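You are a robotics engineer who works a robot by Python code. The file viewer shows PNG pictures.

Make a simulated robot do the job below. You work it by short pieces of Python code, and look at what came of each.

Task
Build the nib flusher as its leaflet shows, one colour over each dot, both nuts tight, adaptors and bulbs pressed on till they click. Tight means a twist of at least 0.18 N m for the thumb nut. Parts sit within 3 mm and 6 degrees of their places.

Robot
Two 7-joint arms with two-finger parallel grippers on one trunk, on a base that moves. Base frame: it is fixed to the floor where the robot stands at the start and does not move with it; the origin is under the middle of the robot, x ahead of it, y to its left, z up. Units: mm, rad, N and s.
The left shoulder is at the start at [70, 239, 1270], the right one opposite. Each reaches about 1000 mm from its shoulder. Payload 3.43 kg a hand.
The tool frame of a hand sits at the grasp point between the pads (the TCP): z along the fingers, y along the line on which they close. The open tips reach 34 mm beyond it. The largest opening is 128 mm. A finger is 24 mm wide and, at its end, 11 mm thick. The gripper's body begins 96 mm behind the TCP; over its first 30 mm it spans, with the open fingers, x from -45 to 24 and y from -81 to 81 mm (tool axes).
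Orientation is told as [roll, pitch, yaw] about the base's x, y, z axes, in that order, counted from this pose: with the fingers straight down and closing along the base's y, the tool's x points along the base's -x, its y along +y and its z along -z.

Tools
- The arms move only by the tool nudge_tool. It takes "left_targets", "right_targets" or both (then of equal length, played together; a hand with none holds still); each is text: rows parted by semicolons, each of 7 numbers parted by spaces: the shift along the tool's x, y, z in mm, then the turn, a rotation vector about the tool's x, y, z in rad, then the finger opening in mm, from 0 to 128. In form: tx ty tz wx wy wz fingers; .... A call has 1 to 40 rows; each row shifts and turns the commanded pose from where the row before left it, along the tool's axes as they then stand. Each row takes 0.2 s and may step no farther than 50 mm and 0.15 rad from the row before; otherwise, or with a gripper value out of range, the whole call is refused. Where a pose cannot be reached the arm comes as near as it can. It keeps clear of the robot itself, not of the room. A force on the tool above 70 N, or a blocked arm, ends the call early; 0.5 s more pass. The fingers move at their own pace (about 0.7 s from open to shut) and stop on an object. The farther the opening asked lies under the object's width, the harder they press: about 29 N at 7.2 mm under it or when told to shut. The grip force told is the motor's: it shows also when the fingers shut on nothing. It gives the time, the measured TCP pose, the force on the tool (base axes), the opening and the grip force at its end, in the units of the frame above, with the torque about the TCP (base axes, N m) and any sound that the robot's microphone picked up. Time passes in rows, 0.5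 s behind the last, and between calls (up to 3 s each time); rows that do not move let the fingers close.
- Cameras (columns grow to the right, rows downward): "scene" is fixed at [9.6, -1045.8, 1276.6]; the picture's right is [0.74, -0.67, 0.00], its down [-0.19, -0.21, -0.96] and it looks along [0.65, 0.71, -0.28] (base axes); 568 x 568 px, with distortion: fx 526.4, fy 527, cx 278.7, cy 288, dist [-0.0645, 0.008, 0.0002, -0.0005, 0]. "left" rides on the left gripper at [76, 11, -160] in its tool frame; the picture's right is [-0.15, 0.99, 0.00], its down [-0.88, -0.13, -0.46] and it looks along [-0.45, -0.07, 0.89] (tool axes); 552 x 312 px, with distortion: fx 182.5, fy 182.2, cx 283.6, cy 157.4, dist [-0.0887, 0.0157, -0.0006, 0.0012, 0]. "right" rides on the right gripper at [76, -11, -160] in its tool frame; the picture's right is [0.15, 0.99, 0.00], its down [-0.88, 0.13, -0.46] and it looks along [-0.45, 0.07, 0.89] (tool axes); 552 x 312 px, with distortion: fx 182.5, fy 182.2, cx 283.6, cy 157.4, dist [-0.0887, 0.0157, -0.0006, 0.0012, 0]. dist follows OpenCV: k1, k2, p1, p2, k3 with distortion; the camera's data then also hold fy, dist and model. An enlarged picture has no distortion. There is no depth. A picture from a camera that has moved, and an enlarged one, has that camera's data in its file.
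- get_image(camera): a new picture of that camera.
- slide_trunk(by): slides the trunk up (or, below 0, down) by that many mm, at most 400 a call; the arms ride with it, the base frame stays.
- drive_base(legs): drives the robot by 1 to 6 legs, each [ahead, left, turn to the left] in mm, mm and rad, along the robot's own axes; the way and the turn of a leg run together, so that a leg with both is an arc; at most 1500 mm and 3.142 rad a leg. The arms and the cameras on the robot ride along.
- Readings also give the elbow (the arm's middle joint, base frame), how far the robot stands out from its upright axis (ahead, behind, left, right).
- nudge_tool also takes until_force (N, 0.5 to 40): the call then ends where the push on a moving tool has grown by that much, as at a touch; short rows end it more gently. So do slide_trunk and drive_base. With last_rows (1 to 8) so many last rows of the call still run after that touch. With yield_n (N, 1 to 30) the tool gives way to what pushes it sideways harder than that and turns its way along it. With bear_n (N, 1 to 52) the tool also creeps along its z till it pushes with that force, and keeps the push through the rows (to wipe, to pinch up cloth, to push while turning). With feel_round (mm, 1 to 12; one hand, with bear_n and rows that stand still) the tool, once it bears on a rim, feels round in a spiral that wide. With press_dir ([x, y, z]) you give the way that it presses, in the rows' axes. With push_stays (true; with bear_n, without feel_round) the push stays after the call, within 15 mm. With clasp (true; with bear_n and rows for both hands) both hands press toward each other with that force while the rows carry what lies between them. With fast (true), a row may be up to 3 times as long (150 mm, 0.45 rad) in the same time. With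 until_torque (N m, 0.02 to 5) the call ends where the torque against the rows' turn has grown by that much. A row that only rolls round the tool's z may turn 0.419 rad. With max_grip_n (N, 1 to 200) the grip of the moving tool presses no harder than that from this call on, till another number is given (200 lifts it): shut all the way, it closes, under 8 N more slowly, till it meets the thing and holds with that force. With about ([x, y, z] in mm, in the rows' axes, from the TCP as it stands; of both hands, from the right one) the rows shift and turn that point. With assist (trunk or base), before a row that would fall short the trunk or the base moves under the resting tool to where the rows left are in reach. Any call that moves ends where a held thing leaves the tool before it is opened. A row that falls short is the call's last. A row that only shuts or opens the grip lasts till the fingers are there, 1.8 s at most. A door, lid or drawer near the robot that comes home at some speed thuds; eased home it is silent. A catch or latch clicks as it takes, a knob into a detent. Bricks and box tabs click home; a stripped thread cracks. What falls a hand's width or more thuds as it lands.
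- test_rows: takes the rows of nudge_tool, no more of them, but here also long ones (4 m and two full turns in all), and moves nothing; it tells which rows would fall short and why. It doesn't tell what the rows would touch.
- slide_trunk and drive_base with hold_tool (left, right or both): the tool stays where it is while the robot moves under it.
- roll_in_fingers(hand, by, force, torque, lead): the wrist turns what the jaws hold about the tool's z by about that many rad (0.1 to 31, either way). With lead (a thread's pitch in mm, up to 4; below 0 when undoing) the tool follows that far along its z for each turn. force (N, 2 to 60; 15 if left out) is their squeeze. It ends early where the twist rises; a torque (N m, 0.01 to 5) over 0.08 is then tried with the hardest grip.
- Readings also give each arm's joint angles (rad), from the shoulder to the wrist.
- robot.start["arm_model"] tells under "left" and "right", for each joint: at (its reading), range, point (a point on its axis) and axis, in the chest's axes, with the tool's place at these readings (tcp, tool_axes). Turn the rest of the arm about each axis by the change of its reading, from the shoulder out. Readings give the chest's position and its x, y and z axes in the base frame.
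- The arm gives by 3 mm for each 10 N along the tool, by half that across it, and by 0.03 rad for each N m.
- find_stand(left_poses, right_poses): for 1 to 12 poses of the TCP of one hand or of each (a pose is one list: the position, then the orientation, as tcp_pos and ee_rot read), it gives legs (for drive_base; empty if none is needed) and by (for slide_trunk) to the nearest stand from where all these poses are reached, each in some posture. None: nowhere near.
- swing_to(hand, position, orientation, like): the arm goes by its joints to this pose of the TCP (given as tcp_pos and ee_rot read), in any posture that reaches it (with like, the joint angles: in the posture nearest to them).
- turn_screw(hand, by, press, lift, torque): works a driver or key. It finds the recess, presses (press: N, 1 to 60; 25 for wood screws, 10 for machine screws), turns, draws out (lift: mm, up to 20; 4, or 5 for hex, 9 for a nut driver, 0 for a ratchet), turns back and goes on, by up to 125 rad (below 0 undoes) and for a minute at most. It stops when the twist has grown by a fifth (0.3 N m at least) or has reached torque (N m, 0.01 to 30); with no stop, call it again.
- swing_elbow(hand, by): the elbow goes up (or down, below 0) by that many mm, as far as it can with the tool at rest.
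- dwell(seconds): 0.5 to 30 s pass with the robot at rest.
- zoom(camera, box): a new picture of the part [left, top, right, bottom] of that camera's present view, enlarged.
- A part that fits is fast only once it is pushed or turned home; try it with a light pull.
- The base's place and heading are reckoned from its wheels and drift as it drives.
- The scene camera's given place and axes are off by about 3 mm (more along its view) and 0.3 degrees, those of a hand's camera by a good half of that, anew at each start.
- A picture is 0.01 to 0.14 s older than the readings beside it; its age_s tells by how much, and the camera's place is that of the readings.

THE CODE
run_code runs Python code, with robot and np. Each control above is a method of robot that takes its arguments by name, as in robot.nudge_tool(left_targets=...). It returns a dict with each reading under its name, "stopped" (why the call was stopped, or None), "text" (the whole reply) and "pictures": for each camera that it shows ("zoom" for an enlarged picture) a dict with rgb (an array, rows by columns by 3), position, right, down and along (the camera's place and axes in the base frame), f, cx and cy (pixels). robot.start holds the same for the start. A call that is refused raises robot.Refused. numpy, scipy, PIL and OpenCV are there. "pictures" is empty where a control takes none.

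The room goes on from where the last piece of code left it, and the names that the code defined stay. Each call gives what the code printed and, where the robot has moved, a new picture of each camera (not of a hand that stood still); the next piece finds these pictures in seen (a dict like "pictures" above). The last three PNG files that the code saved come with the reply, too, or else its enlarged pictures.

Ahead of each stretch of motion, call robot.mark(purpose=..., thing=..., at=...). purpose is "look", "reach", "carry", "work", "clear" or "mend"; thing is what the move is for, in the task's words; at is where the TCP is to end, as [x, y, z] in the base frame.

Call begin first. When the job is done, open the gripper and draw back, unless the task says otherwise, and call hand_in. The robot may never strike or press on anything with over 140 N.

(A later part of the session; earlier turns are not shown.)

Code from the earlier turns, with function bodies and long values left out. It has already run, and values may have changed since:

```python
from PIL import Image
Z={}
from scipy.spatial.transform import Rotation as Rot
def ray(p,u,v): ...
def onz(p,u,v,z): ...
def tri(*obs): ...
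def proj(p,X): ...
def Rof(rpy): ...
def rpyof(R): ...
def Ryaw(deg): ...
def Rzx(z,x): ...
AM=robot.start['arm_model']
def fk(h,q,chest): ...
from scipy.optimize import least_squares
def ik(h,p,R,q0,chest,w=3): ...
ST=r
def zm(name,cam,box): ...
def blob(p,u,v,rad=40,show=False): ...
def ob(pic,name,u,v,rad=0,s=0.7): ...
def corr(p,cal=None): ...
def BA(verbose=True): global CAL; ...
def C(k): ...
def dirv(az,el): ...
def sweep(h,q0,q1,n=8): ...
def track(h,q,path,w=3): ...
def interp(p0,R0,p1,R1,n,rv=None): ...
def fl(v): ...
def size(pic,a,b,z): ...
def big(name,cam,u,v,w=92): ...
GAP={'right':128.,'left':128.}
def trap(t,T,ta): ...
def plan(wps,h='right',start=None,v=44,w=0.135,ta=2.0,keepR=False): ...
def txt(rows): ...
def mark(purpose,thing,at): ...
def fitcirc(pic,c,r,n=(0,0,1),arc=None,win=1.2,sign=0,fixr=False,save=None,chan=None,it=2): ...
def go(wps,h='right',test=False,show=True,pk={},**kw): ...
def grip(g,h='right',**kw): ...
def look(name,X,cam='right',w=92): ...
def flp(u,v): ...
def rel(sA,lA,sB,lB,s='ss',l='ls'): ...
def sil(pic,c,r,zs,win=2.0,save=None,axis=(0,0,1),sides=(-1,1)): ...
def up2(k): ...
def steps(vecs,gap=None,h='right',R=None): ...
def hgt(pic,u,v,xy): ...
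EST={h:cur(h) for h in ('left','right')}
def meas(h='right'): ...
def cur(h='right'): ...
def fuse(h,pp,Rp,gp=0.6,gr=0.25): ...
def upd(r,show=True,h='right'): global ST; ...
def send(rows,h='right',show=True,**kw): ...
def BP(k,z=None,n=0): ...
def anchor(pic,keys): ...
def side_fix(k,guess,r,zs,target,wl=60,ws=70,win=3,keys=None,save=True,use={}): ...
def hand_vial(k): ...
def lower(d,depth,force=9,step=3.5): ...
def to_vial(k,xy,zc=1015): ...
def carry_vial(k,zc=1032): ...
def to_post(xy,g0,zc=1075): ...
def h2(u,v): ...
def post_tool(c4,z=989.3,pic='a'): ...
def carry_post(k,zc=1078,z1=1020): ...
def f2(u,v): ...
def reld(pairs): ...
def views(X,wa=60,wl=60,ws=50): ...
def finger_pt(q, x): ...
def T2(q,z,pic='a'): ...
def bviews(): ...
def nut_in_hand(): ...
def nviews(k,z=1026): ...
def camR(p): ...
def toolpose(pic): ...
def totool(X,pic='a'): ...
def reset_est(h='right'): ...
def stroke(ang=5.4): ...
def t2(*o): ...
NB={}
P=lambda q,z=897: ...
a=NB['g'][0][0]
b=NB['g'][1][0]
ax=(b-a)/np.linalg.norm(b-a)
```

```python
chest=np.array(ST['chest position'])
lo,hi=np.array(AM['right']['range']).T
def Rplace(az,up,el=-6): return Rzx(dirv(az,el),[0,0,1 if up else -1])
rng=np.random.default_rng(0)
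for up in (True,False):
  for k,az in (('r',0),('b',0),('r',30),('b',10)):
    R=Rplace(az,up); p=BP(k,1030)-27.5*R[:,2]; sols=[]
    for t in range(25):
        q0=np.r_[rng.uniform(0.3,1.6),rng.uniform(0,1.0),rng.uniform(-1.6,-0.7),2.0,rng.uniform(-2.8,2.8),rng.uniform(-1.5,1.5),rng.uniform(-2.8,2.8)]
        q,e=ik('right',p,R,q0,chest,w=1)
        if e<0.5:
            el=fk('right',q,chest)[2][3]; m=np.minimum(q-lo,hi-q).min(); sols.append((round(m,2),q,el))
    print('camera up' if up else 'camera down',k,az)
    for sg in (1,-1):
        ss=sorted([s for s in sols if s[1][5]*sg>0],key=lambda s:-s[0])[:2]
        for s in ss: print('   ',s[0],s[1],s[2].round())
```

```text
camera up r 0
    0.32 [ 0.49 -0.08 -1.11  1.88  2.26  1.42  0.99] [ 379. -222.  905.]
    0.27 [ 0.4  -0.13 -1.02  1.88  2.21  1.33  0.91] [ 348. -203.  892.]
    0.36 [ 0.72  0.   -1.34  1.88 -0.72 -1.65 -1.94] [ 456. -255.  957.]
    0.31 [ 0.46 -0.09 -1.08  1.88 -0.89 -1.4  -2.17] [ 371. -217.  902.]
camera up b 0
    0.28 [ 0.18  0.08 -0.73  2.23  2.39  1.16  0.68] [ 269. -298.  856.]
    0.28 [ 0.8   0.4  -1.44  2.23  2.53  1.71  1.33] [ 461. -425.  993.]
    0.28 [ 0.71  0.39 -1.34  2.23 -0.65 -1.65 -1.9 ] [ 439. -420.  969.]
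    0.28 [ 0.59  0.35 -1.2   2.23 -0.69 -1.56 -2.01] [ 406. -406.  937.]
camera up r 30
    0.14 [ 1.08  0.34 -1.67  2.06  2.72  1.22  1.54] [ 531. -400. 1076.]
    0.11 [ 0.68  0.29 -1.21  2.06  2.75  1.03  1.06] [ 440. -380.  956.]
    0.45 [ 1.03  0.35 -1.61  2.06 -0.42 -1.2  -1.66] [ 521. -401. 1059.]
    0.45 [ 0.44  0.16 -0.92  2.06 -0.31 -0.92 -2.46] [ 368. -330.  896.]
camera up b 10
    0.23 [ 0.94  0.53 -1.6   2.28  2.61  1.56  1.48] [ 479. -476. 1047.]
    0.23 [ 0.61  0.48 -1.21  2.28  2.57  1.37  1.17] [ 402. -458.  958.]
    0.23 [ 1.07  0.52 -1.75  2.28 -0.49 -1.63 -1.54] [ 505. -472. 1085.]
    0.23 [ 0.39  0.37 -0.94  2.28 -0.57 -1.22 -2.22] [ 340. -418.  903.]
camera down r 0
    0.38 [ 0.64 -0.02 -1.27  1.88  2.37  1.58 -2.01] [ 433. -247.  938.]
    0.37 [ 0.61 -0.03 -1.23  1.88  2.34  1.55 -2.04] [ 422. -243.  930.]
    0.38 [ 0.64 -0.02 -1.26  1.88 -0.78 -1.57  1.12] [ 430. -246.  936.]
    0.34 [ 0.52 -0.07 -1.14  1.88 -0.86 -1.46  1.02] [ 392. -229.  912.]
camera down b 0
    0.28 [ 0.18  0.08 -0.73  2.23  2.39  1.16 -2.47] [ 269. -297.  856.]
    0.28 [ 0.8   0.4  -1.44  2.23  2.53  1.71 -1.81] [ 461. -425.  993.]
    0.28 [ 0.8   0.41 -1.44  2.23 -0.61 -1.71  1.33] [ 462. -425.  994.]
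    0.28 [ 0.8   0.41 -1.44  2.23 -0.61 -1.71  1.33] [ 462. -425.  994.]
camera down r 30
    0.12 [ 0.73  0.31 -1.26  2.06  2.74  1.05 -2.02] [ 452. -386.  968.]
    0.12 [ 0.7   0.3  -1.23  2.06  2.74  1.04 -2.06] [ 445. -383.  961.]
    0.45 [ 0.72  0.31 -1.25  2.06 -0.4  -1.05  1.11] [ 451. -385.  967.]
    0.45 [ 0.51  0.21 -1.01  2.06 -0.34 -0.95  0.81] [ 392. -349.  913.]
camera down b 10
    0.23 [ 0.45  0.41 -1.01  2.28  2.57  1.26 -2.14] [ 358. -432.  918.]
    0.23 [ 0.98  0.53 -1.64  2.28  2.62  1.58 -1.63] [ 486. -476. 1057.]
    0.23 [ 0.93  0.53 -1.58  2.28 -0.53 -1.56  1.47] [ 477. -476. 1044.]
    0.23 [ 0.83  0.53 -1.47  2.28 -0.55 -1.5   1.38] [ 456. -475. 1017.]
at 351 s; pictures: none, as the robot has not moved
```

```python
def boxd(P,c,half,yaw=0):
    Rz=Rot.from_euler('z',yaw,degrees=True).as_matrix(); q=np.abs((P-np.array(c))@Rz)-np.array(half); return np.linalg.norm(np.maximum(q,0),axis=1)+np.minimum(q.max(1),0)
def handpts(g,nib=False):
    P=[]
    for x in (-12,12):
        for sg in (-1,1):
            for z in (34,12,-10): P.append([x,sg*(g/2+11),z])
            for z in (-10,-50,-96): P.append([x,sg*(g/2+17),z])
    for x in (-45,-10,24):
        for y in (-81,-40,0,40,81):
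            for z in (-96,-126,-170): P.append([x,y,z])
    for x in (60,105):
        for y in (-35,15):
            for z in (-145,-195): P.append([x,y,z])
    if nib: P+=[[-53,0,33],[-35,0,31]]
    return np.array(P,float)
ASM={'top':1021}
def clear(q,g=20,nib=False):
    p,R,pts,_=fk('right',q,chest); P=handpts(g,nib)@R.T+p; rad=np.zeros(len(P))
    for a,b,r in ((pts[1],pts[3],58),(pts[3],pts[3],75),(pts[3],pts[5],52),(pts[5],pts[6],50)):
        for s in np.linspace(0,1,6): P=np.vstack([P,a+(b-a)*s]); rad=np.r_[rad,r]
    out={}
    out['table']=(boxd(P,[720,-220,440],[270,540,452],-5)-rad).min()
    out['asm']=(np.minimum(boxd(P,[719,-13,(ASM['top']+890)/2],[18,142,(ASM['top']-890)/2],-6.15),boxd(P,[719,-13,897],[55,145,12],-6.15))-rad).min()
    out['bulbs']=(boxd(P,[686,-294,917],[19,105,27],-5)-rad).min()
    out['rack']=(boxd(P,[646,-535,912],[22,113,22],-5)-rad).min()
    out['small']=(np.min([boxd(P,[*c,903],[8,8,13]) for c in ((533.8,-446.5),(590,-685.5),(712.7,-450.7),(752.5,-335.3))],0)-rad).min()
    n=np.array([-0.863,0.091,0.497]); out['leaflet']=((P-[828,-152,895])@n-rad)[P[:,1]>-200].min() if (P[:,1]>-200).any() else 999
    pl,Rl=np.array(ST['left_tcp_pos']),Rof(ST['left_ee_rot']); Q=(P-pl)@Rl
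    out['left']=(np.minimum(boxd(Q,[0,0,-31],[12,82,65]),boxd(Q,[25,0,-180],[75,82,85]))-rad).min()
    return out,p,pts[3]
def sweepc(qs,g=20,nib=False,every=1):
    for i,q in enumerate(qs):
        o,p,el=clear(q,g,nib); k=min(o,key=o.get)
        if i%every==0: print(p.round(),'elbow',el.round(),'q',q.round(2),k,round(o[k]),{a:round(b) for a,b in o.items() if b<70 and a!=k})
def qline(a,b,n=10): return [a+(b-a)*s for s in np.linspace(0,1,n+1)]
NIBP={}
for k,s in (('r',9.5),('y',19.7),('g',9.5),('b',9.5)):
    tip,N=NB[k][0][0],NB[k][1][0]; v=tip-N; az=np.degrees(np.arctan2(v[1],v[0])); NIBP[k]=(N[:2]+s*dirv(az,0)[:2],az); print(k,NIBP[k])
qp,e=ik('right',np.r_[NIBP['r'][0],1000],Ryaw(NIBP['r'][1]),np.array([1.25,1.05,-1.4,2.1,-1.7,1.55,0.6]),chest); print(qp,e)
AZ=12
R=Rplace(AZ,True); pp=BP('r',1003+13+45)-27.5*R[:,2]
qh,e=ik('right',pp,R,np.array([1.35,0.2,-1.85,1.95,-0.45,-1.7,-1.4]),chest); print(qh,e)
sweepc(qline(qp,qh),14,True)
```

```text
r (array([ 565.68, -362.98]), np.float64(-149.99107387175596))
y (array([ 647.03, -351.09]), np.float64(94.71685216191835))
g (array([ 763.83, -716.28]), np.float64(111.31904473143607))
b (array([ 606.08, -361.95]), np.float64(71.34992943806003))
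[ 1.32  1.09 -1.37  2.22 -1.68  1.62  0.59] 0.004790445651869322
[ 1.26  0.12 -1.82  2.03 -0.27 -1.75 -1.44] 0.00977909963153284
[ 566. -363. 1000.] elbow [ 388. -651. 1224.] q [ 1.32  1.09 -1.37  2.22 -1.68  1.62  0.59] small 71 {}
[ 564. -242.  997.] elbow [ 421. -627. 1212.] q [ 1.31  0.99 -1.42  2.2  -1.54  1.28  0.39] table 63 {}
[ 556. -133. 1022.] elbow [ 451. -600. 1201.] q [ 1.31  0.89 -1.46  2.18 -1.4   0.94  0.18] table 80 {}
[ 554.  -44. 1066.] elbow [ 478. -570. 1191.] q [ 1.3   0.8  -1.51  2.16 -1.26  0.61 -0.02] asm 73 {}
[ 565.   22. 1113.] elbow [ 503. -537. 1181.] q [ 1.3   0.7  -1.55  2.14 -1.11  0.27 -0.22] asm 81 {}
[ 591.   67. 1152.] elbow [ 524. -502. 1171.] q [ 1.29  0.6  -1.6   2.12 -0.97 -0.07 -0.42] asm 82 {}
[ 628.   94. 1170.] elbow [ 541. -465. 1163.] q [ 1.29  0.51 -1.64  2.11 -0.83 -0.4  -0.63] asm 77 {}
[ 665.  105. 1165.] elbow [ 555. -427. 1155.] q [ 1.28  0.41 -1.68  2.09 -0.69 -0.74 -0.83] asm 63 {}
[ 695.  103. 1139.] elbow [ 565. -387. 1148.] q [ 1.27  0.31 -1.73  2.07 -0.55 -1.08 -1.03] asm 48 {}
[ 708.   88. 1102.] elbow [ 572. -346. 1142.] q [ 1.27  0.22 -1.77  2.05 -0.41 -1.41 -1.24] asm 30 {}
[ 701.   62. 1064.] elbow [ 574. -305. 1138.] q [ 1.26  0.12 -1.82  2.03 -0.27 -1.75 -1.44] asm -13 {'left': 59}
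at 351 s; pictures: none, as the robot has not moved
```

```python
p,R=cur(); mark('clear','thumb nut',[p[0],p[1],1075]); grip(38,show=False)
xy,az=NIBP['r']; mark('reach','red nib',[*xy,926.5])
go([dict(p=[p[0],p[1],1075],v=25),dict(p=[*xy,1010],R=Ryaw(az),gap=26,ov=0.8),dict(p=[*xy,936],v=25,ov=2.0)])
def nibview():
    p,R=meas(); look('a',p+R@[-16,0,34],w=130); Image.fromarray(up2('a')).save('c1.png')
nibview()
```

```text
t 355.6 | pos [565.6, -363.7, 935.5] rot [   0.17    0.11 -150.06] F [-0.5, 0.0, -1.0] T [0.01, 0.01, -0.01] gap 26.6 grip 0.1 q [ 1.21  1.07 -1.44  2.19 -1.82  1.52  0.59]
    err [-0.06 -0.51 -0.35] [-0.02 -0.05 -0.02]
at 356 s; pictures: scene, right, c1.png
```

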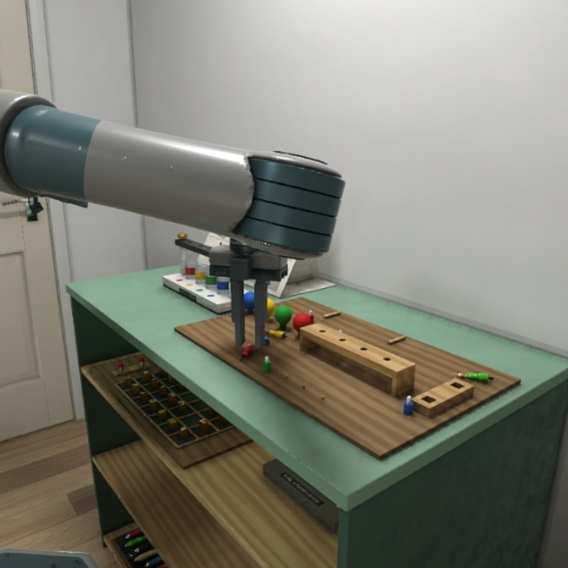

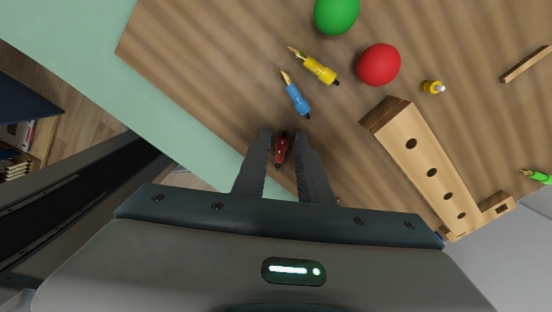

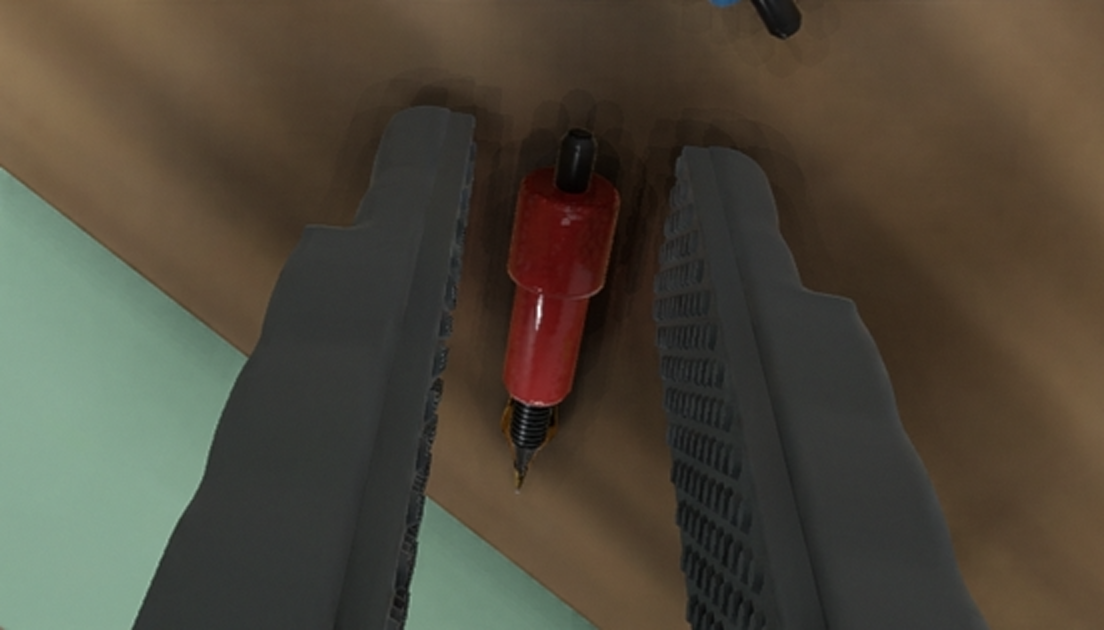

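```python
def nibtool(nip,cl,cr,bl,br):
    A=T2(nip,898.5); L=T2(cl,896.8); Rr=T2(cr,896.8); B=(T2(bl,895)+T2(br,895))/2; M=(L+Rr)/2
    print('nipple end',A,'collar foot',M,'dia',np.linalg.norm(L-Rr).round(1),'barrel end',B,'yaw',np.degrees(np.arctan2(A[1]-B[1],A[0]-B[0])).round(1)); return A,M,B
A,M,B=nibtool((579,134),(508,262),(606,273),(503,382),(572,390))
look('r25',[650,-352,905],w=150); Image.fromarray(up2('r25')).save('c1.png')
look('ss',[565,-363,900],'scene',50); Image.fromarray(Z['ss']['rgb']).save('c2.png')
```

```text
nipple end [10.04  0.12 37.66] collar foot [-10.57   0.06  39.3 ] dia 14.0 barrel end [-30.82  -0.01  41.04] yaw 0.2
at 356 s; pictures: c1.png, c2.png
```

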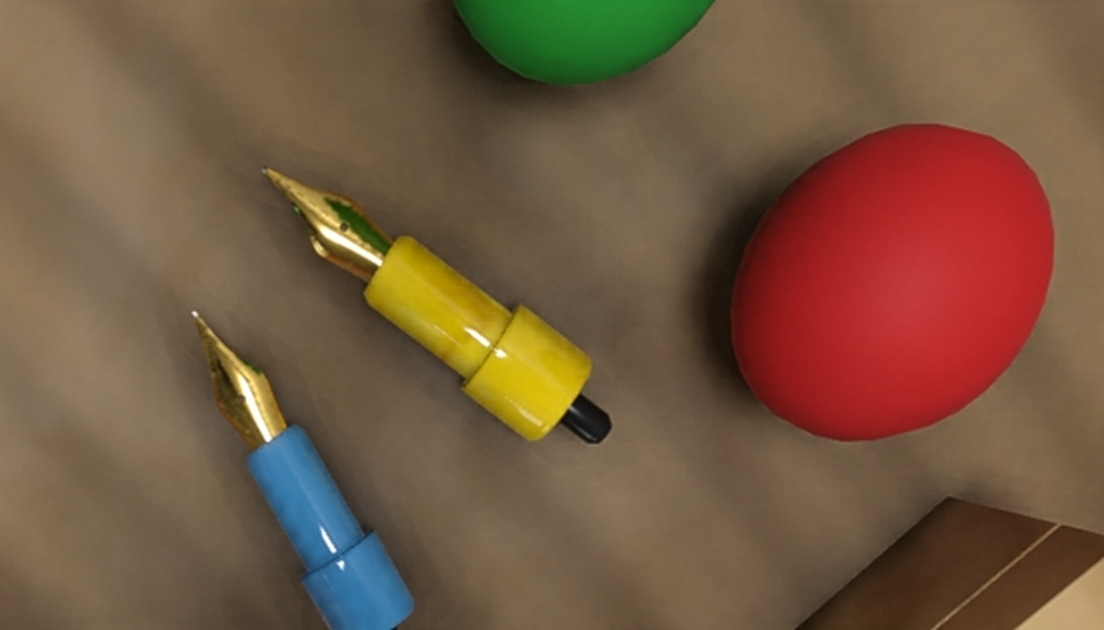

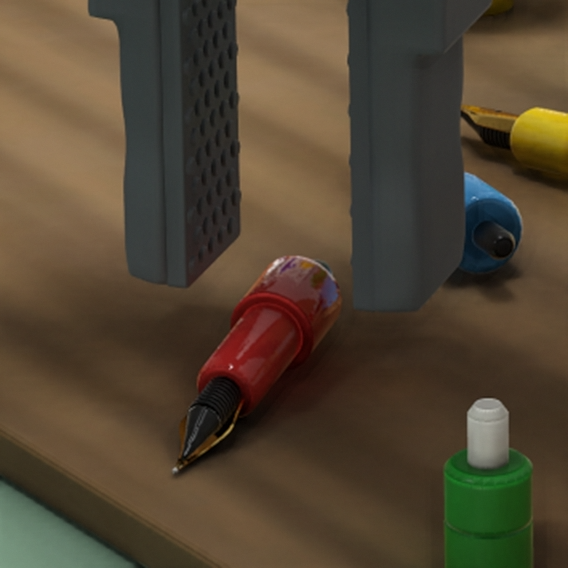

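```python
send([[1.1,0,5,0,0,0,23],[0.4,0,4.8,0,0,0,21]],until_force=4); grip(5)
nibview(); look('ss',[560,-366,900],'scene',50); Image.fromarray(Z['ss']['rgb']).save('c2.png')
```

```text
t 356.9 | pos [566.4, -362.1, 926.5] rot [   0.06    0.06 -150.06] F [0.4, 0.6, 0.4] T [-0.01, 0.01, 0.0] gap 21.3 grip 0.0 q [ 1.19  1.06 -1.44  2.18 -1.84  1.51  0.59]
t 357.5 | pos [567.8, -362.1, 924.7] rot [   0.     -0.17 -150.06] F [-0.2, 0.2, 0.1] T [0.03, -0.03, -0.01] gap 12.8 grip 22.7 q [ 1.19  1.06 -1.44  2.18 -1.84  1.51  0.59]
at 358 s; pictures: scene, right, c1.png, c2.png
```

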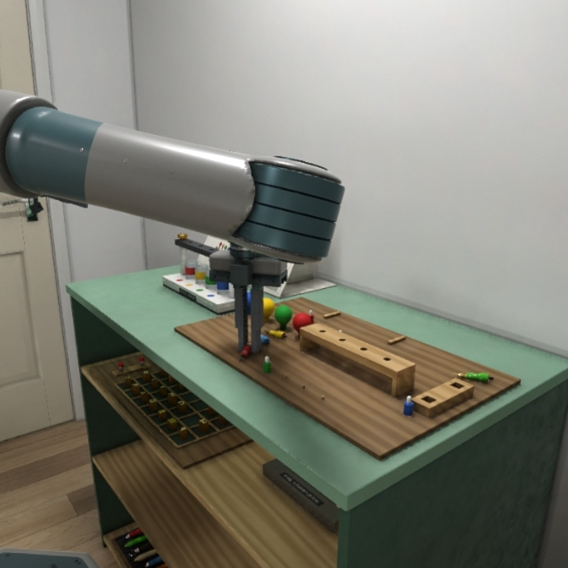

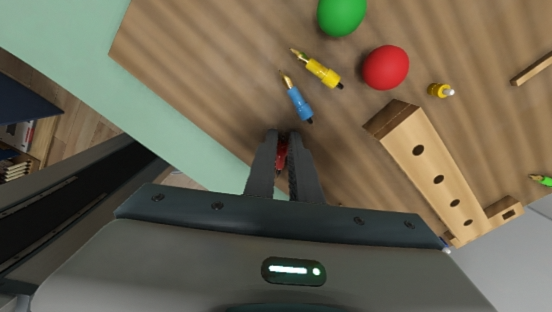

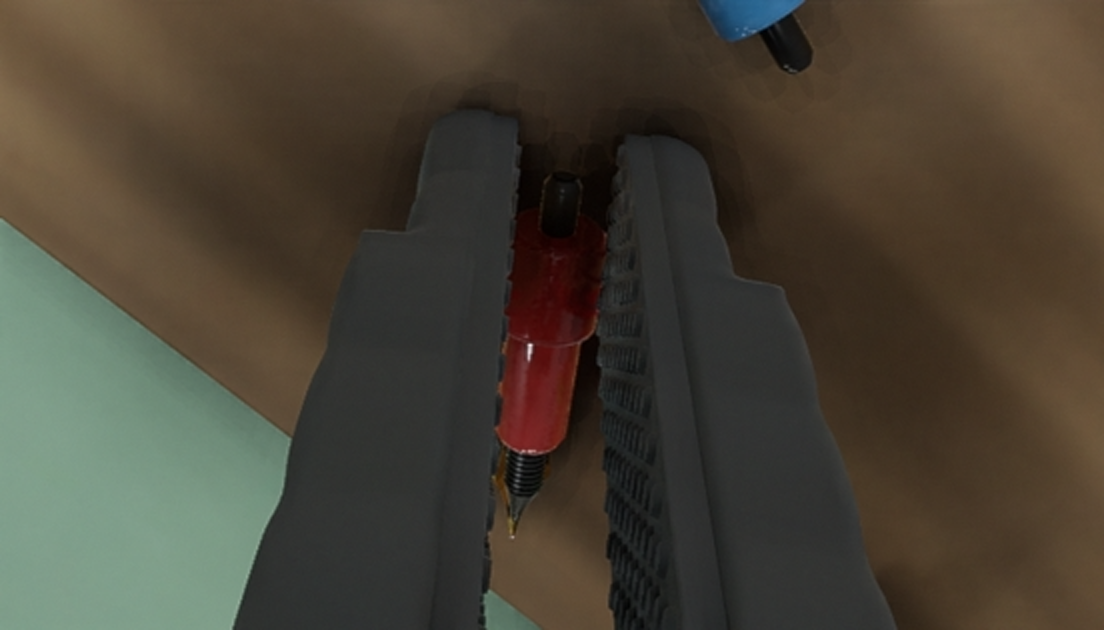

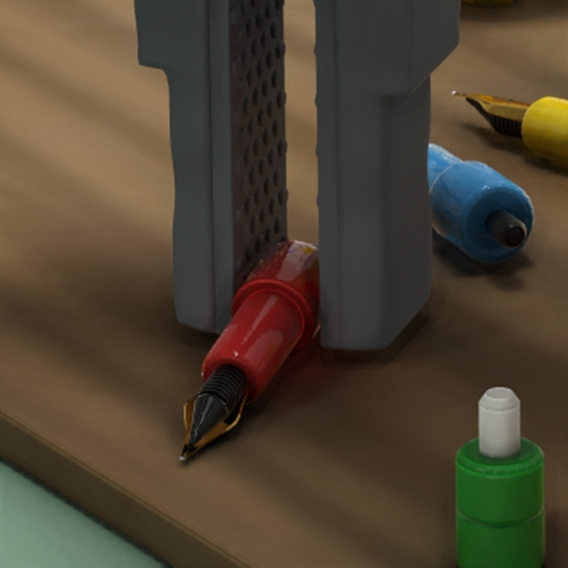

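```python
FOOT={'r':np.array([-13,0,29.])}
def nib_target(k,h,az,el=-5.7):
    R=Rplace(az,True,el); return BP(k,1003+h)-R@FOOT[k],R
p,R=cur(); pt,Rt=nib_target('r',50,12); mark('carry','red nib',nib_target('r',0,12)[0])
go([dict(p=[p[0],p[1],1010],v=30)])
chest=np.array(ST['chest position']); q0=np.array(ST['right_joint angles'])
qh,e=ik('right',pt,Rt,np.array([1.30,0.12,-1.85,2.03,-0.27,-1.75,-1.44]),chest); print(qh,e)
ASM['top']=1003
sweepc(qline(q0,qh),14,True)
```

```text
t 359.0 | pos [567.0, -361.4, 1011.0] rot [   0.11   -0.17 -150.06] F [-1.0, 0.1, -0.4] T [0.01, 0.0, 0.03] gap 12.8 grip 23.0 q [ 1.32  1.08 -1.35  2.23 -1.66  1.64  0.61]
    err [-0.12  0.43  0.5 ] [-0.04  0.02 -0.01]
[ 1.28  0.11 -1.83  2.03 -0.26 -1.75 -1.42] 0.0008500382101460668
[ 565. -360. 1015.] elbow [ 391. -649. 1229.] q [ 1.32  1.08 -1.35  2.23 -1.66  1.64  0.61] small 84 {}
[ 561. -239. 1011.] elbow [ 424. -625. 1218.] q [ 1.32  0.98 -1.4   2.21 -1.52  1.3   0.41] table 77 {}
[ 552. -130. 1035.] elbow [ 454. -598. 1208.] q [ 1.31  0.88 -1.45  2.19 -1.38  0.96  0.2 ] table 93 {}
[ 548.  -41. 1078.] elbow [ 481. -568. 1197.] q [ 1.31  0.79 -1.49  2.17 -1.24  0.62  0.  ] asm 95 {}
[ 559.   25. 1125.] elbow [ 505. -535. 1188.] q [ 1.31  0.69 -1.54  2.15 -1.1   0.29 -0.2 ] asm 103 {}
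[ 585.   70. 1162.] elbow [ 525. -500. 1179.] q [ 1.3   0.59 -1.59  2.13 -0.96 -0.05 -0.4 ] left 78 {}
[ 623.   97. 1179.] elbow [ 543. -463. 1171.] q [ 1.3   0.5  -1.64  2.11 -0.82 -0.39 -0.61] left 73 {}
[ 662.  109. 1173.] elbow [ 556. -425. 1164.] q [ 1.29  0.4  -1.69  2.09 -0.68 -0.73 -0.81] asm 87 {}
[ 692.  106. 1145.] elbow [ 566. -385. 1158.] q [ 1.29  0.3  -1.74  2.07 -0.54 -1.07 -1.01] asm 68 {}
[ 707.   90. 1107.] elbow [ 572. -345. 1152.] q [ 1.29  0.21 -1.79  2.05 -0.4  -1.41 -1.22] asm 53 {}
[ 701.   62. 1069.] elbow [ 575. -304. 1148.] q [ 1.28  0.11 -1.83  2.03 -0.26 -1.75 -1.42] asm 10 {'left': 57}
at 359 s; pictures: scene, right
```

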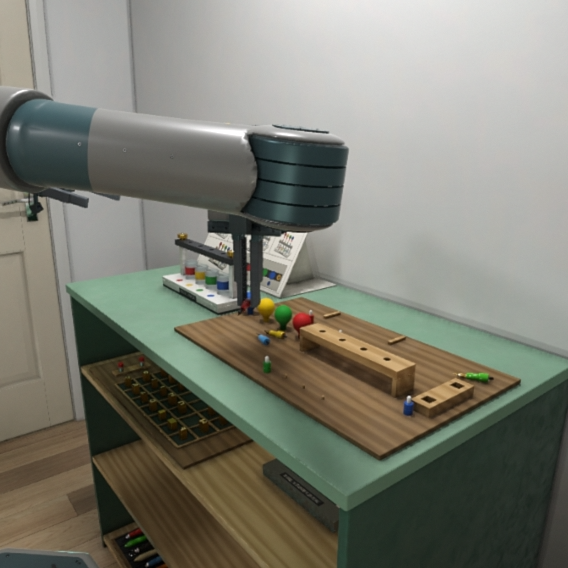

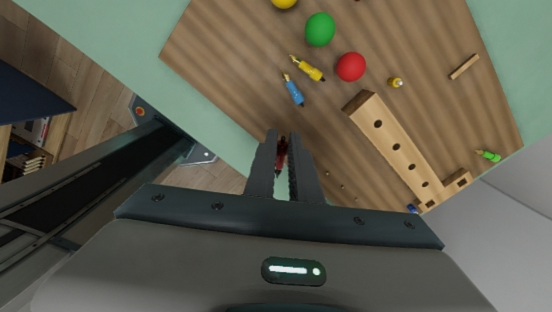

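```python
def swing(p,R,like):
    r=upd(robot.swing_to(hand='right',position=fl(p),orientation=fl(rpyof(R)),like=fl(like)))
    EST['right']=(np.array(p,float),R.copy()); fuse('right',np.array(p,float),R,0.5,0.25); print('    err',(meas()[0]-p).round(2),'elbow',r['right_elbow']); return r
swing(pt,Rt,qh)
def insviews(k,z=1030,wa=120,wl=None):
    X=BP(k,z); look('a',BP(k,z+3),w=wa); look('ls',X,'left',wl or 80); look('ss',X,'scene',50)
    Image.fromarray(up2('a')).save('c1.png'); Image.fromarray(up2('ls')[::-1,::-1]).save('c2.png'); Image.fromarray(Z['ss']['rgb']).save('c3.png')
insviews('r',1033)
```

```text
Traceback (most recent call last):
  File "code99", line 5, in <module>
    swing(pt,Rt,qh)
    ~~~~~^^^^^^^^^^
  File "code99", line 3, in swing
    r=upd(robot.swing_to(hand='right',position=fl(p),orientation=fl(rpyof(R)),like=fl(like)))
          ~~~~~~~~~~~~~~^^^^^^^^^^^^^^^^^^^^^^^^^^^^^^^^^^^^^^^^^^^^^^^^^^^^^^^^^^^^^^^^^^^^
Refused: it found no way there; nothing moved
at 359 s; pictures: scene
```

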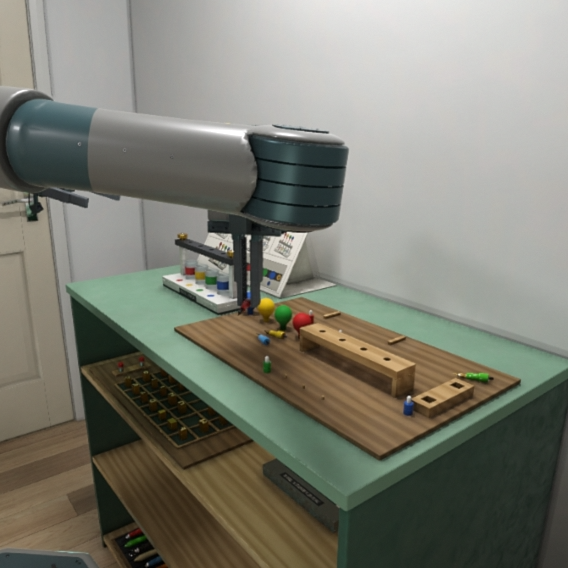

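```python
def rows_from(path,gap,start=None):
    pp,RR=cur() if start is None else start; rows=[]
    for a_,b_ in path:
        rows.append(np.r_[RR.T@(a_-pp),Rot.from_matrix(RR.T@b_).as_rotvec(),gap]); pp,RR=a_,b_
    return np.array(rows)
def fkpath(q0,q1,pe,Re,n):
    p0,R0=cur(); a=fk('right',q0,chest); b=fk('right',q1,chest)
    d0=p0-a[0]; d1=pe-b[0]; r0=Rot.from_matrix(R0@a[1].T).as_rotvec(); r1=Rot.from_matrix(Re@b[1].T).as_rotvec(); out=[]
    for t in np.arange(1,n+1):
        s=float(trap(t,n,2.5)); f=fk('right',q0+(q1-q0)*s,chest)
        out.append((f[0]+d0+(d1-d0)*s,Rot.from_rotvec(r0+(r1-r0)*s).as_matrix()@f[1]))
    return out
rows=rows_from(fkpath(q0,qh,pt,Rt,32),5); print(np.linalg.norm(rows[:,:3],axis=1).max(),np.linalg.norm(rows[:,3:6],axis=1).max())
print(robot.test_rows(right_targets=txt(rows))['text'])
print(robot.test_rows(right_targets=txt(rows_from([(pt,Rt)],5)))['text'])
print(robot.find_stand(right_poses=[fl(pt)+fl(rpyof(Rt))])['text'])
```

```text
40.598276828395555 0.1487311519483176
every row is in reach
every row is in reach
legs: []
by: 0.0
at 359 s; pictures: scene
```

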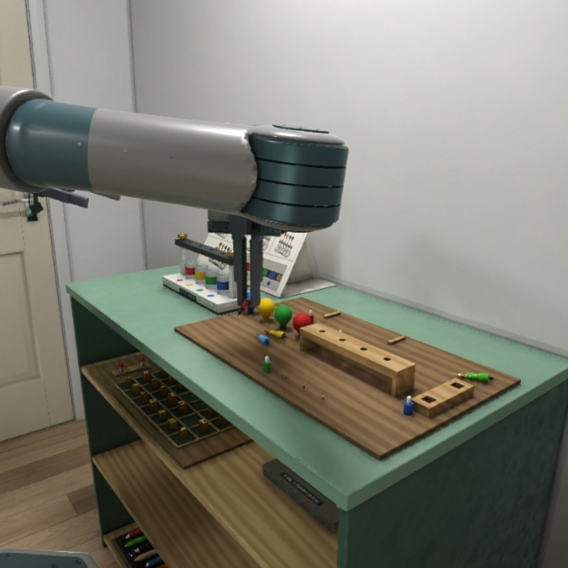

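```python
qm=q0+(qh-q0)*0.68; pm,Rm,_,_=fk('right',qm,chest)
swing(pm,Rm,qm)
```

```text
Traceback (most recent call last):
  File "code101", line 3, in <module>
    swing(pm,Rm,qm)
    ~~~~~^^^^^^^^^^
  File "code99", line 3, in swing
    r=upd(robot.swing_to(hand='right',position=fl(p),orientation=fl(rpyof(R)),like=fl(like)))
          ~~~~~~~~~~~~~~^^^^^^^^^^^^^^^^^^^^^^^^^^^^^^^^^^^^^^^^^^^^^^^^^^^^^^^^^^^^^^^^^^^^
Refused: it found no way there; nothing moved
at 359 s; pictures: scene
```

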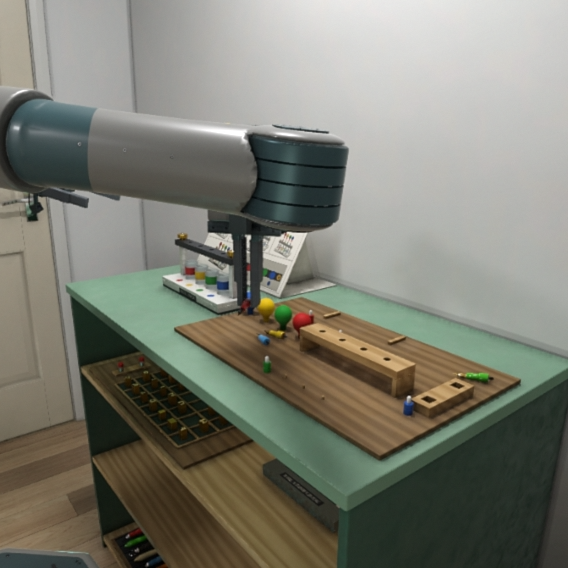

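```python
rows=rows_from(fkpath(q0,qm,pm,Rm,24),5); print(np.linalg.norm(rows[:,:3],axis=1).max(),np.linalg.norm(rows[:,3:6],axis=1).max(),qm)
assert robot.test_rows(right_targets=txt(rows))['text'].startswith('every')
r=send(rows); print(r['right_elbow'],pm)
```

```text
38.04718520931875 0.13945445063290643 [ 1.29  0.42 -1.68  2.09 -0.71 -0.67 -0.77]
t 364.6 | pos [629.4, 100.1, 1180.3] rot [-109.89   62.8   143.58] F [-0.2, -0.6, -0.2] T [0.04, 0.02, -0.03] gap 12.8 grip 23.1 q [ 0.69  0.28 -0.87  2.12 -2.34  0.48  0.52]
    ['the right forearm leant on something, up to 35 N', 'hardest press of base, trunk or arm so far: 34 N', 'stops so far: 1', 'stopped in row 23 (right hand): the arm was blocked (forearm on something outside); the commanded pose is now the measured one']
[450.5, -389.8, 959.4] [ 654.33  107.73 1175.78]
at 365 s; hardest press of base, trunk or arm so far: 34 N; pictures: scene, right
```

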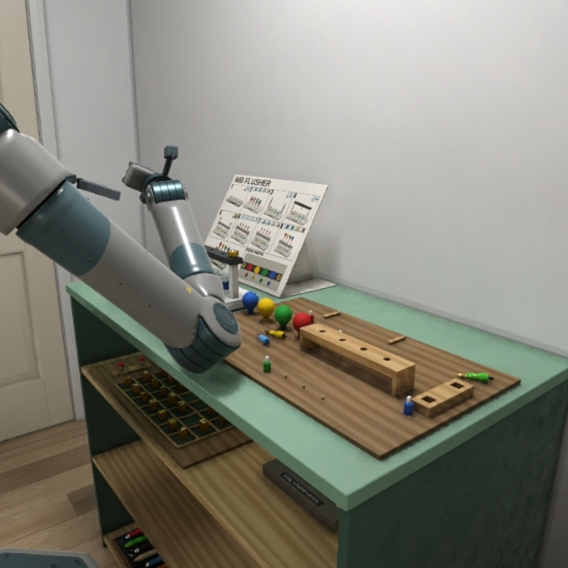

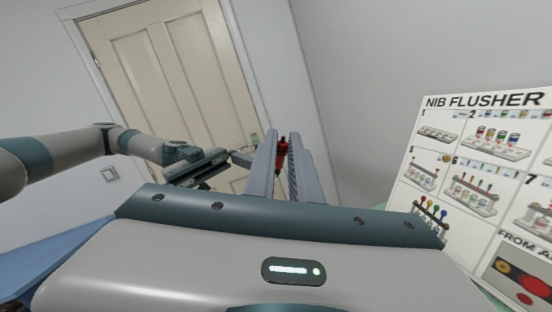

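```python
print(r['text'][-700:])
chest=np.array(ST['chest position']); q0=np.array(ST['right_joint angles']); p,R=meas(); EST['right']=(p,R)
def ik_el(p,R,q0,ez,ch=None,free=True):
    ch=chest if ch is None else ch
    def f(q):
        pp,RR,pts,_=fk('right',q,ch); return np.r_[pp-p,300*Rot.from_matrix(RR@R.T).as_rotvec(),(pts[3][2]-ez),0.01*(q-q0)]
    s=least_squares(f,q0); return s.x,np.linalg.norm(s.fun[:7])
pf,Rf,_,_=fk('right',q0,chest); q=q0; qs=[]
for ez in range(960,1260,30):
    q,e=ik_el(pf,Rf,q,ez); qs.append(q)
sweepc(qs,14,True)
look('chk',[520,-400,900],'scene',140)
```

```text
_gap: 12.8
right_finger_force: 23.1
right_joint angles: [0.689, 0.284, -0.866, 2.121, -2.335, 0.483, 0.518]
right_elbow: [450.5, -389.8, 959.4]
right joints allow a turn about the tool's z of: [2.094, -4.189]
the right forearm leant on something, up to 35 N
trunk travel left (down, up): [-749.0, 191.0]
robot x, y, heading: [98.4, -50.7, -0.004]
stands out: [568.0, 299.0, 747.0, 412.0]
chest position: [99.0, -49.3, 1268.7]
chest axes: [[1.0, -0.001, -0.0026], [0.001, 1.0, -0.0017], [0.0026, 0.0017, 1.0]]
hardest press of base, trunk or arm so far: 34 N
stops so far: 1
stopped in row 23 (right hand): the arm was blocked (forearm on something outside); the commanded pose is now the measured one
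[ 624.  102. 1184.] elbow [ 447. -382.  960.] q [ 0.68  0.28 -0.86  2.12 -2.33  0.49  0.51] table -7 {'small': 32}
[ 624.  102. 1184.] elbow [ 468. -407.  990.] q [ 0.78  0.35 -0.98  2.12 -2.5   0.4   0.75] table 23 {'small': 24}
[ 624.  102. 1184.] elbow [ 485. -426. 1020.] q [ 0.87  0.4  -1.1   2.12 -2.73  0.33  1.04] small 37 {'table': 53}
[ 624.  102. 1184.] elbow [ 501. -439. 1050.] q [ 0.96  0.43 -1.21  2.12 -3.02  0.3   1.39] small 61 {}
[ 624.  102. 1184.] elbow [ 514. -449. 1080.] q [ 1.05  0.46 -1.32  2.12 -3.32  0.31  1.74] left 72 {}
[ 624.  102. 1184.] elbow [ 526. -454. 1110.] q [ 1.14  0.48 -1.43  2.12 -3.58  0.34  2.04] left 72 {}
[ 624.  102. 1184.] elbow [ 537. -457. 1140.] q [ 1.23  0.48 -1.54  2.12 -3.77  0.39  2.28] left 72 {}
[ 624.  102. 1184.] elbow [ 547. -456. 1170.] q [ 1.32  0.48 -1.64  2.12 -3.9   0.45  2.46] left 72 {}
[ 624.  102. 1184.] elbow [ 555. -453. 1200.] q [ 1.4   0.47 -1.75  2.12 -3.99  0.52  2.6 ] left 72 {}
[ 624.  102. 1184.] elbow [ 561. -446. 1230.] q [ 1.49  0.45 -1.85  2.12 -4.06  0.59  2.72] left 72 {}
at 365 s; hardest press of base, trunk or arm so far: 34 N; pictures: 480_zoom.png
```

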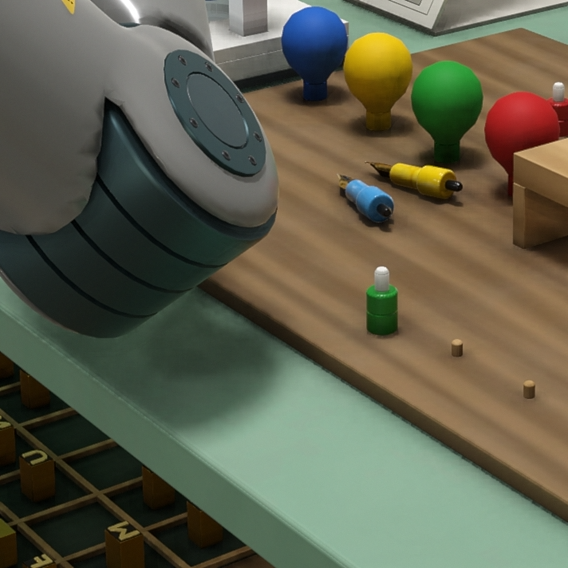

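```python
chest0=chest.copy()
def manifold(p,R,ch,qseed):
    global chest
    sv=chest; chest=ch; out=[]
    q,e=ik('right',p,R,qseed,ch,w=1); ez0=fk('right',q,ch)[2][3][2]
    for sg in (-1,1):
        qq=q.copy()
        for ez in np.arange(ez0,ez0+sg*420,sg*30):
            qq,e=ik_el(p,R,qq,ez,ch)
            if e>0.5: break
            o,_,el=clear(qq,14); o.pop('asm'); o.pop('left'); o['table']=o['table']
            out.append((el,qq.copy(),min(o.values())))
    chest=sv; return sorted(out,key=lambda t:t[0][2])
for dz in (0,100,180):
  for k,az,el in (('r',25,-5.7),('b',12,-5.7)):
    print('trunk',dz,k,az)
    R=Rplace(az,True,el); p=BP(k,1003)-R@FOOT['r']
    for e_,q,c in manifold(p,R,chest0+[0,0,dz],np.array([0.9,0.3,-1.5,2.0,-0.45,-1.5,-1.6]))[::2]:
        ok=np.all((q>lo)&(q<hi)); print('   ',e_.round(),q.round(2),'ok' if ok else '--','clear',round(c))
```

```text
trunk 0 r 25
    [ 358. -313.  887.] [ 0.42  0.12 -0.95  2.03 -0.45 -0.96 -2.38] ok clear 7
    [ 438. -364.  947.] [ 0.67  0.25 -1.25  2.03 -0.49 -1.12 -2.02] ok clear -20
    [ 492. -380. 1007.] [ 0.88  0.29 -1.49  2.03 -0.48 -1.24 -1.78] ok clear 39
    [ 514. -381. 1037.] [ 0.98  0.3  -1.6   2.03 -0.47 -1.29 -1.67] ok clear 60
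    [ 549. -372. 1097.] [ 1.16  0.27 -1.8   2.03 -0.42 -1.39 -1.47] ok clear 92
    [ 575. -350. 1157.] [ 1.33  0.22 -2.    2.03 -0.37 -1.47 -1.27] ok clear 92
    [ 590. -315. 1217.] [ 1.49  0.13 -2.18  2.03 -0.29 -1.54 -1.06] ok clear 92
    [ 594. -263. 1277.] [ 1.64 -0.   -2.37  2.03 -0.19 -1.6  -0.82] ok clear 92
    [ 577. -184. 1337.] [ 1.8  -0.2  -2.58  2.03 -0.04 -1.64 -0.51] -- clear 92
trunk 0 b 12
    [ 257. -349.  855.] [ 0.15  0.19 -0.64  2.26 -0.46 -0.97 -2.56] ok clear 53
    [ 349. -443.  915.] [ 0.43  0.44 -1.01  2.26 -0.57 -1.19 -2.12] ok clear 8
    [ 412. -477.  975.] [ 0.67  0.53 -1.3   2.26 -0.58 -1.35 -1.87] ok clear 9
    [ 464. -486. 1035.] [ 0.9   0.56 -1.57  2.26 -0.55 -1.48 -1.66] ok clear 62
    [ 487. -484. 1065.] [ 1.01  0.55 -1.7   2.26 -0.53 -1.54 -1.56] ok clear 81
    [ 526. -468. 1125.] [ 1.22  0.51 -1.94  2.26 -0.48 -1.65 -1.37] ok clear 83
    [ 558. -436. 1185.] [ 1.4   0.42 -2.17  2.26 -0.4  -1.74 -1.16] ok clear 83
    [ 582. -386. 1245.] [ 1.56  0.29 -2.38  2.26 -0.29 -1.83 -0.92] ok clear 83
    [ 592. -310. 1305.] [ 1.71  0.09 -2.6   2.26 -0.14 -1.89 -0.62] -- clear 83
    [ 554. -131. 1365.] [ 1.89 -0.36 -2.95  2.26  0.2  -1.87  0.01] -- clear 83
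trunk 100 r 25
    [ 331. -335.  977.] [ 0.36  0.18 -1.03  1.84 -0.69 -0.77 -2.1 ] ok clear 62
    [ 422. -374. 1037.] [ 0.64  0.28 -1.39  1.84 -0.71 -1.01 -1.74] ok clear 70
    [ 484. -377. 1097.] [ 0.87  0.29 -1.68  1.84 -0.66 -1.18 -1.51] ok clear 92
    [ 509. -370. 1127.] [ 0.97  0.27 -1.81  1.84 -0.63 -1.26 -1.4 ] ok clear 92
    [ 549. -343. 1187.] [ 1.16  0.2  -2.06  1.84 -0.54 -1.39 -1.19] ok clear 92
    [ 576. -298. 1247.] [ 1.33  0.08 -2.29  1.84 -0.43 -1.51 -0.97] ok clear 92
    [ 586. -231. 1307.] [ 1.48 -0.09 -2.52  1.84 -0.27 -1.61 -0.7 ] ok clear 92
    [ 557. -111. 1367.] [ 1.64 -0.4  -2.84  1.84  0.01 -1.67 -0.27] -- clear 92
trunk 100 b 12
    [ 210. -364.  950.] [ 0.04  0.23 -0.66  2.05 -0.68 -0.71 -2.32] ok clear 83
    [ 324. -458. 1010.] [ 0.38  0.48 -1.13  2.06 -0.79 -1.05 -1.84] ok clear 82
    [ 403. -481. 1070.] [ 0.66  0.54 -1.49  2.06 -0.77 -1.27 -1.59] ok clear 83
    [ 436. -481. 1100.] [ 0.79  0.54 -1.66  2.06 -0.74 -1.37 -1.49] ok clear 83
    [ 496. -462. 1160.] [ 1.03  0.49 -1.97  2.06 -0.66 -1.54 -1.28] ok clear 83
    [ 544. -421. 1220.] [ 1.24  0.38 -2.25  2.06 -0.54 -1.69 -1.06] ok clear 83
    [ 579. -353. 1280.] [ 1.42  0.2  -2.51  2.06 -0.37 -1.83 -0.78] ok clear 83
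    [ 590. -233. 1340.] [ 1.57 -0.1  -2.82  2.05 -0.08 -1.92 -0.36] -- clear 83
trunk 180 r 25
    [ 264. -294. 1032.] [ 0.18  0.07 -0.84  1.63 -0.9  -0.48 -2.06] ok clear 92
    [ 390. -362. 1092.] [ 0.54  0.25 -1.39  1.63 -0.91 -0.88 -1.57] ok clear 92
    [ 465. -362. 1152.] [ 0.8   0.25 -1.75  1.63 -0.81 -1.12 -1.33] ok clear 92
    [ 494. -351. 1182.] [ 0.91  0.22 -1.91  1.63 -0.75 -1.22 -1.22] ok clear 92
    [ 540. -312. 1242.] [ 1.11  0.12 -2.21  1.63 -0.61 -1.39 -1.  ] ok clear 92
    [ 566. -246. 1302.] [ 1.28 -0.05 -2.5   1.63 -0.41 -1.53 -0.74] ok clear 92
    [ 556. -132. 1362.] [ 1.43 -0.35 -2.87  1.63 -0.09 -1.64 -0.34] -- clear 92
trunk 180 b 12
    [ 218. -390. 1036.] [ 0.07  0.3  -0.78  1.85 -0.99 -0.65 -1.89] ok clear 83
    [ 336. -460. 1096.] [ 0.43  0.49 -1.31  1.85 -0.96 -1.05 -1.54] ok clear 83
    [ 423. -465. 1156.] [ 0.73  0.5  -1.73  1.85 -0.86 -1.31 -1.32] ok clear 83
    [ 460. -454. 1186.] [ 0.87  0.47 -1.92  1.85 -0.8  -1.42 -1.21] ok clear 83
    [ 523. -409. 1246.] [ 1.1   0.35 -2.26  1.85 -0.63 -1.63 -0.98] ok clear 83
    [ 568. -326. 1306.] [ 1.29  0.13 -2.6   1.85 -0.39 -1.8  -0.67] -- clear 83
at 365 s; hardest press of base, trunk or arm so far: 34 N; pictures: none, as the robot has not moved
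```

```python
p,R=meas(); mark('mend','red nib',p+[0,0,110])
r=upd(robot.slide_trunk(by=110)); reset_est(); GAP['right']=5; print(r['right_elbow'],r['chest position'],r['trunk travel left (down, up)'])
chest=np.array(ST['chest position']); q0=np.array(ST['right_joint angles'])
pt,Rt=nib_target('r',50,15)
qh,e=ik('right',pt,Rt,np.array([0.9,0.2,-1.55,1.9,-0.6,-1.35,-1.55]),chest); print(qh,e)
sweepc(qline(q0,qh),14,True)
```

```text
t 366.7 | pos [629.6, 100.8, 1288.3] rot [-109.89   62.8   143.7 ] F [0.6, -1.4, 0.6] T [0.0, -0.01, -0.02] gap 12.8 grip 22.7 q [ 0.69  0.28 -0.86  2.12 -2.33  0.48  0.52]
    ['hardest press of base, trunk or arm so far: 34 N', 'stops so far: 1']
[451.0, -386.4, 1068.1] [100.2, -47.8, 1378.3] [-859.0, 81.0]
[ 0.86  0.2  -1.61  1.88 -0.61 -1.43 -1.63] 0.00496896534709051
[ 626.  103. 1294.] elbow [ 449. -382. 1071.] q [ 0.69  0.28 -0.86  2.12 -2.33  0.48  0.52] left 73 {}
[ 595.  121. 1312.] elbow [ 454. -377. 1074.] q [ 0.71  0.28 -0.94  2.1  -2.16  0.29  0.3 ] left 55 {}
[ 577.  129. 1328.] elbow [ 458. -372. 1076.] q [ 0.72  0.27 -1.01  2.07 -1.99  0.1   0.09] left 66 {}
[ 575.  131. 1339.] elbow [ 462. -367. 1079.] q [ 0.74  0.26 -1.09  2.05 -1.82 -0.09 -0.13] left 81 {}
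[ 587.  129. 1339.] elbow [ 466. -362. 1082.] q [ 0.76  0.25 -1.16  2.03 -1.64 -0.28 -0.34] left 78 {}
[ 609.  127. 1326.] elbow [ 470. -358. 1085.] q [ 0.77  0.24 -1.24  2.   -1.47 -0.47 -0.56] left 61 {}
[ 636.  123. 1298.] elbow [ 474. -354. 1087.] q [ 0.79  0.23 -1.31  1.98 -1.3  -0.66 -0.77] left 41 {}
[ 664.  117. 1255.] elbow [ 477. -349. 1090.] q [ 0.81  0.22 -1.39  1.95 -1.13 -0.85 -0.98] left 47 {}
[ 686.  106. 1199.] elbow [ 481. -345. 1094.] q [ 0.82  0.22 -1.46  1.93 -0.96 -1.05 -1.2 ] left 71 {}
[ 699.   88. 1135.] elbow [ 485. -342. 1097.] q [ 0.84  0.21 -1.54  1.91 -0.79 -1.24 -1.41] asm 83 {}
[ 701.   60. 1069.] elbow [ 488. -338. 1100.] q [ 0.86  0.2  -1.61  1.88 -0.61 -1.43 -1.63] asm 10 {}
at 367 s; hardest press of base, trunk or arm so far: 34 N; pictures: scene, right, left
```

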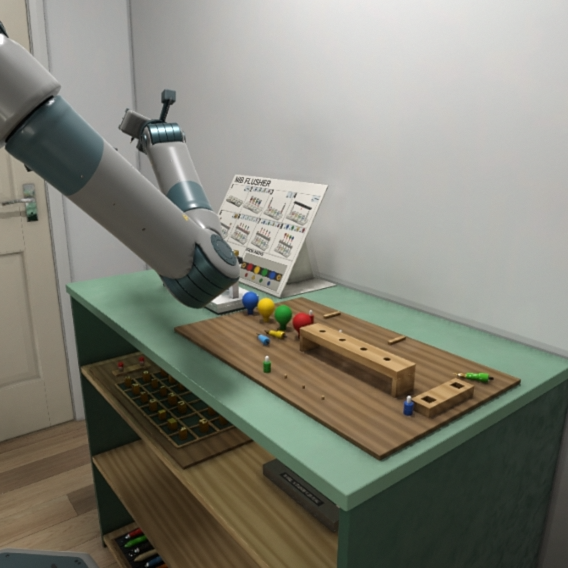

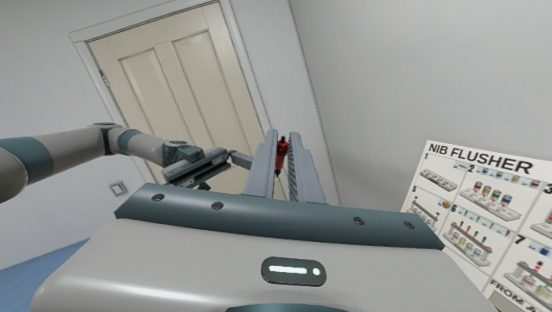

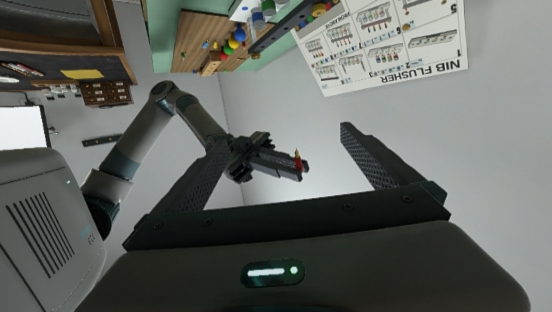

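```python
mark('carry','red nib',nib_target('r',0,15)[0])
try:
    swing(pt,Rt,qh); insviews('r',1033)
except robot.Refused as ex:
    print('refused',ex)
    rows,path=plan([dict(p=pt+[-10,-10,50],R=Rt,v=25,w=0.09),dict(p=pt,v=15)])
    print(len(rows),robot.test_rows(right_targets=txt(rows))['text'])
```

```text
refused it found no way there; nothing moved
18 right hand would fall short: row 8, 9, 10, 11, 12, 13, 14, 15, 16, 17, 18 (row 8: the arm would meet the robot's body; short by 12.0 mm and 0.07 rad; another posture of the arm reaches the last pose; with assist the robot looks for a place from which the rows are in reach)
at 367 s; hardest press of base, trunk or arm so far: 34 N; pictures: scene
```

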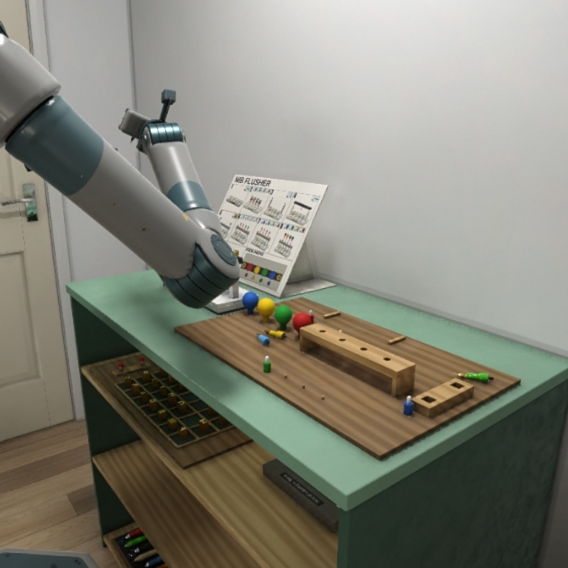

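```python
from scipy.interpolate import CubicSpline, PchipInterpolator
def fkspline(Q,pe,Re,n=None,vmax=42,wmax=0.14):
    Q=np.array(Q,float); d=np.r_[0,np.cumsum(np.linalg.norm(np.diff(Q,axis=0),axis=1))]; cs=CubicSpline(d/d[-1],Q,bc_type='natural') if len(Q)>2 else (lambda s:Q[0]+(Q[1]-Q[0])*s)
    p0,R0=cur(); a=fk('right',Q[0],chest); b=fk('right',Q[-1],chest)
    d0=p0-a[0]; d1=pe-b[0]; r0=Rot.from_matrix(R0@a[1].T).as_rotvec(); r1=Rot.from_matrix(Re@b[1].T).as_rotvec()
    def pose(s):
        f=fk('right',cs(s),chest); return f[0]+d0+(d1-d0)*s,Rot.from_rotvec(r0+(r1-r0)*s).as_matrix()@f[1]
    ss=np.linspace(0,1,121); P=[pose(s) for s in ss]
    c=np.r_[0,np.cumsum([max(np.linalg.norm(P[i+1][0]-P[i][0])/vmax,Rot.from_matrix(P[i+1][1]@P[i][1].T).magnitude()/wmax,np.abs(cs(ss[i+1])-cs(ss[i])).max()/0.2) for i in range(120)])]
    n=int(np.ceil(c[-1]+2.2)); S=[np.interp(float(trap(t,n,2.2))*c[-1],c,ss) for t in range(1,n+1)]
    return [pose(s) for s in S],[cs(s) for s in S]
cands={'lin':[q0,qh],
 'A':[q0,[0.70,0.40,-0.92,2.06,-2.1,0.0,0.25],[0.74,0.42,-1.1,2.0,-1.6,-0.5,-0.35],qh],
 'B':[q0,[0.69,0.42,-0.86,2.08,-2.3,0.0,0.5],[0.72,0.46,-0.95,2.0,-2.0,-0.5,0.1],[0.78,0.38,-1.3,1.95,-1.2,-0.95,-0.9],qh]}
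for nm,Q in cands.items():
    path,qs=fkspline(Q,pt,Rt); rows=rows_from(path,5)
    print(nm,len(rows),'min left',round(min(clear(q,14,True)[0]['left'] for q in qs)),'zmax',round(max(p[0][2] for p in path)),robot.test_rows(right_targets=txt(rows))['text'][:260])
```

```text
lin 18 min left 40 zmax 1336 every row is in reach
A 18 min left 78 zmax 1339 right hand would fall short: row 10, 11, 12, 13, 14, 15, 16, 17, 18 (row 10: the arm would meet the robot's body; short by 9.0 mm and 0.035 rad; another posture of the arm reaches the last pose; with assist the robot looks for a place from which the rows are i
B 20 min left 81 zmax 1383 every row is in reach
at 367 s; hardest press of base, trunk or arm so far: 34 N; pictures: scene
```

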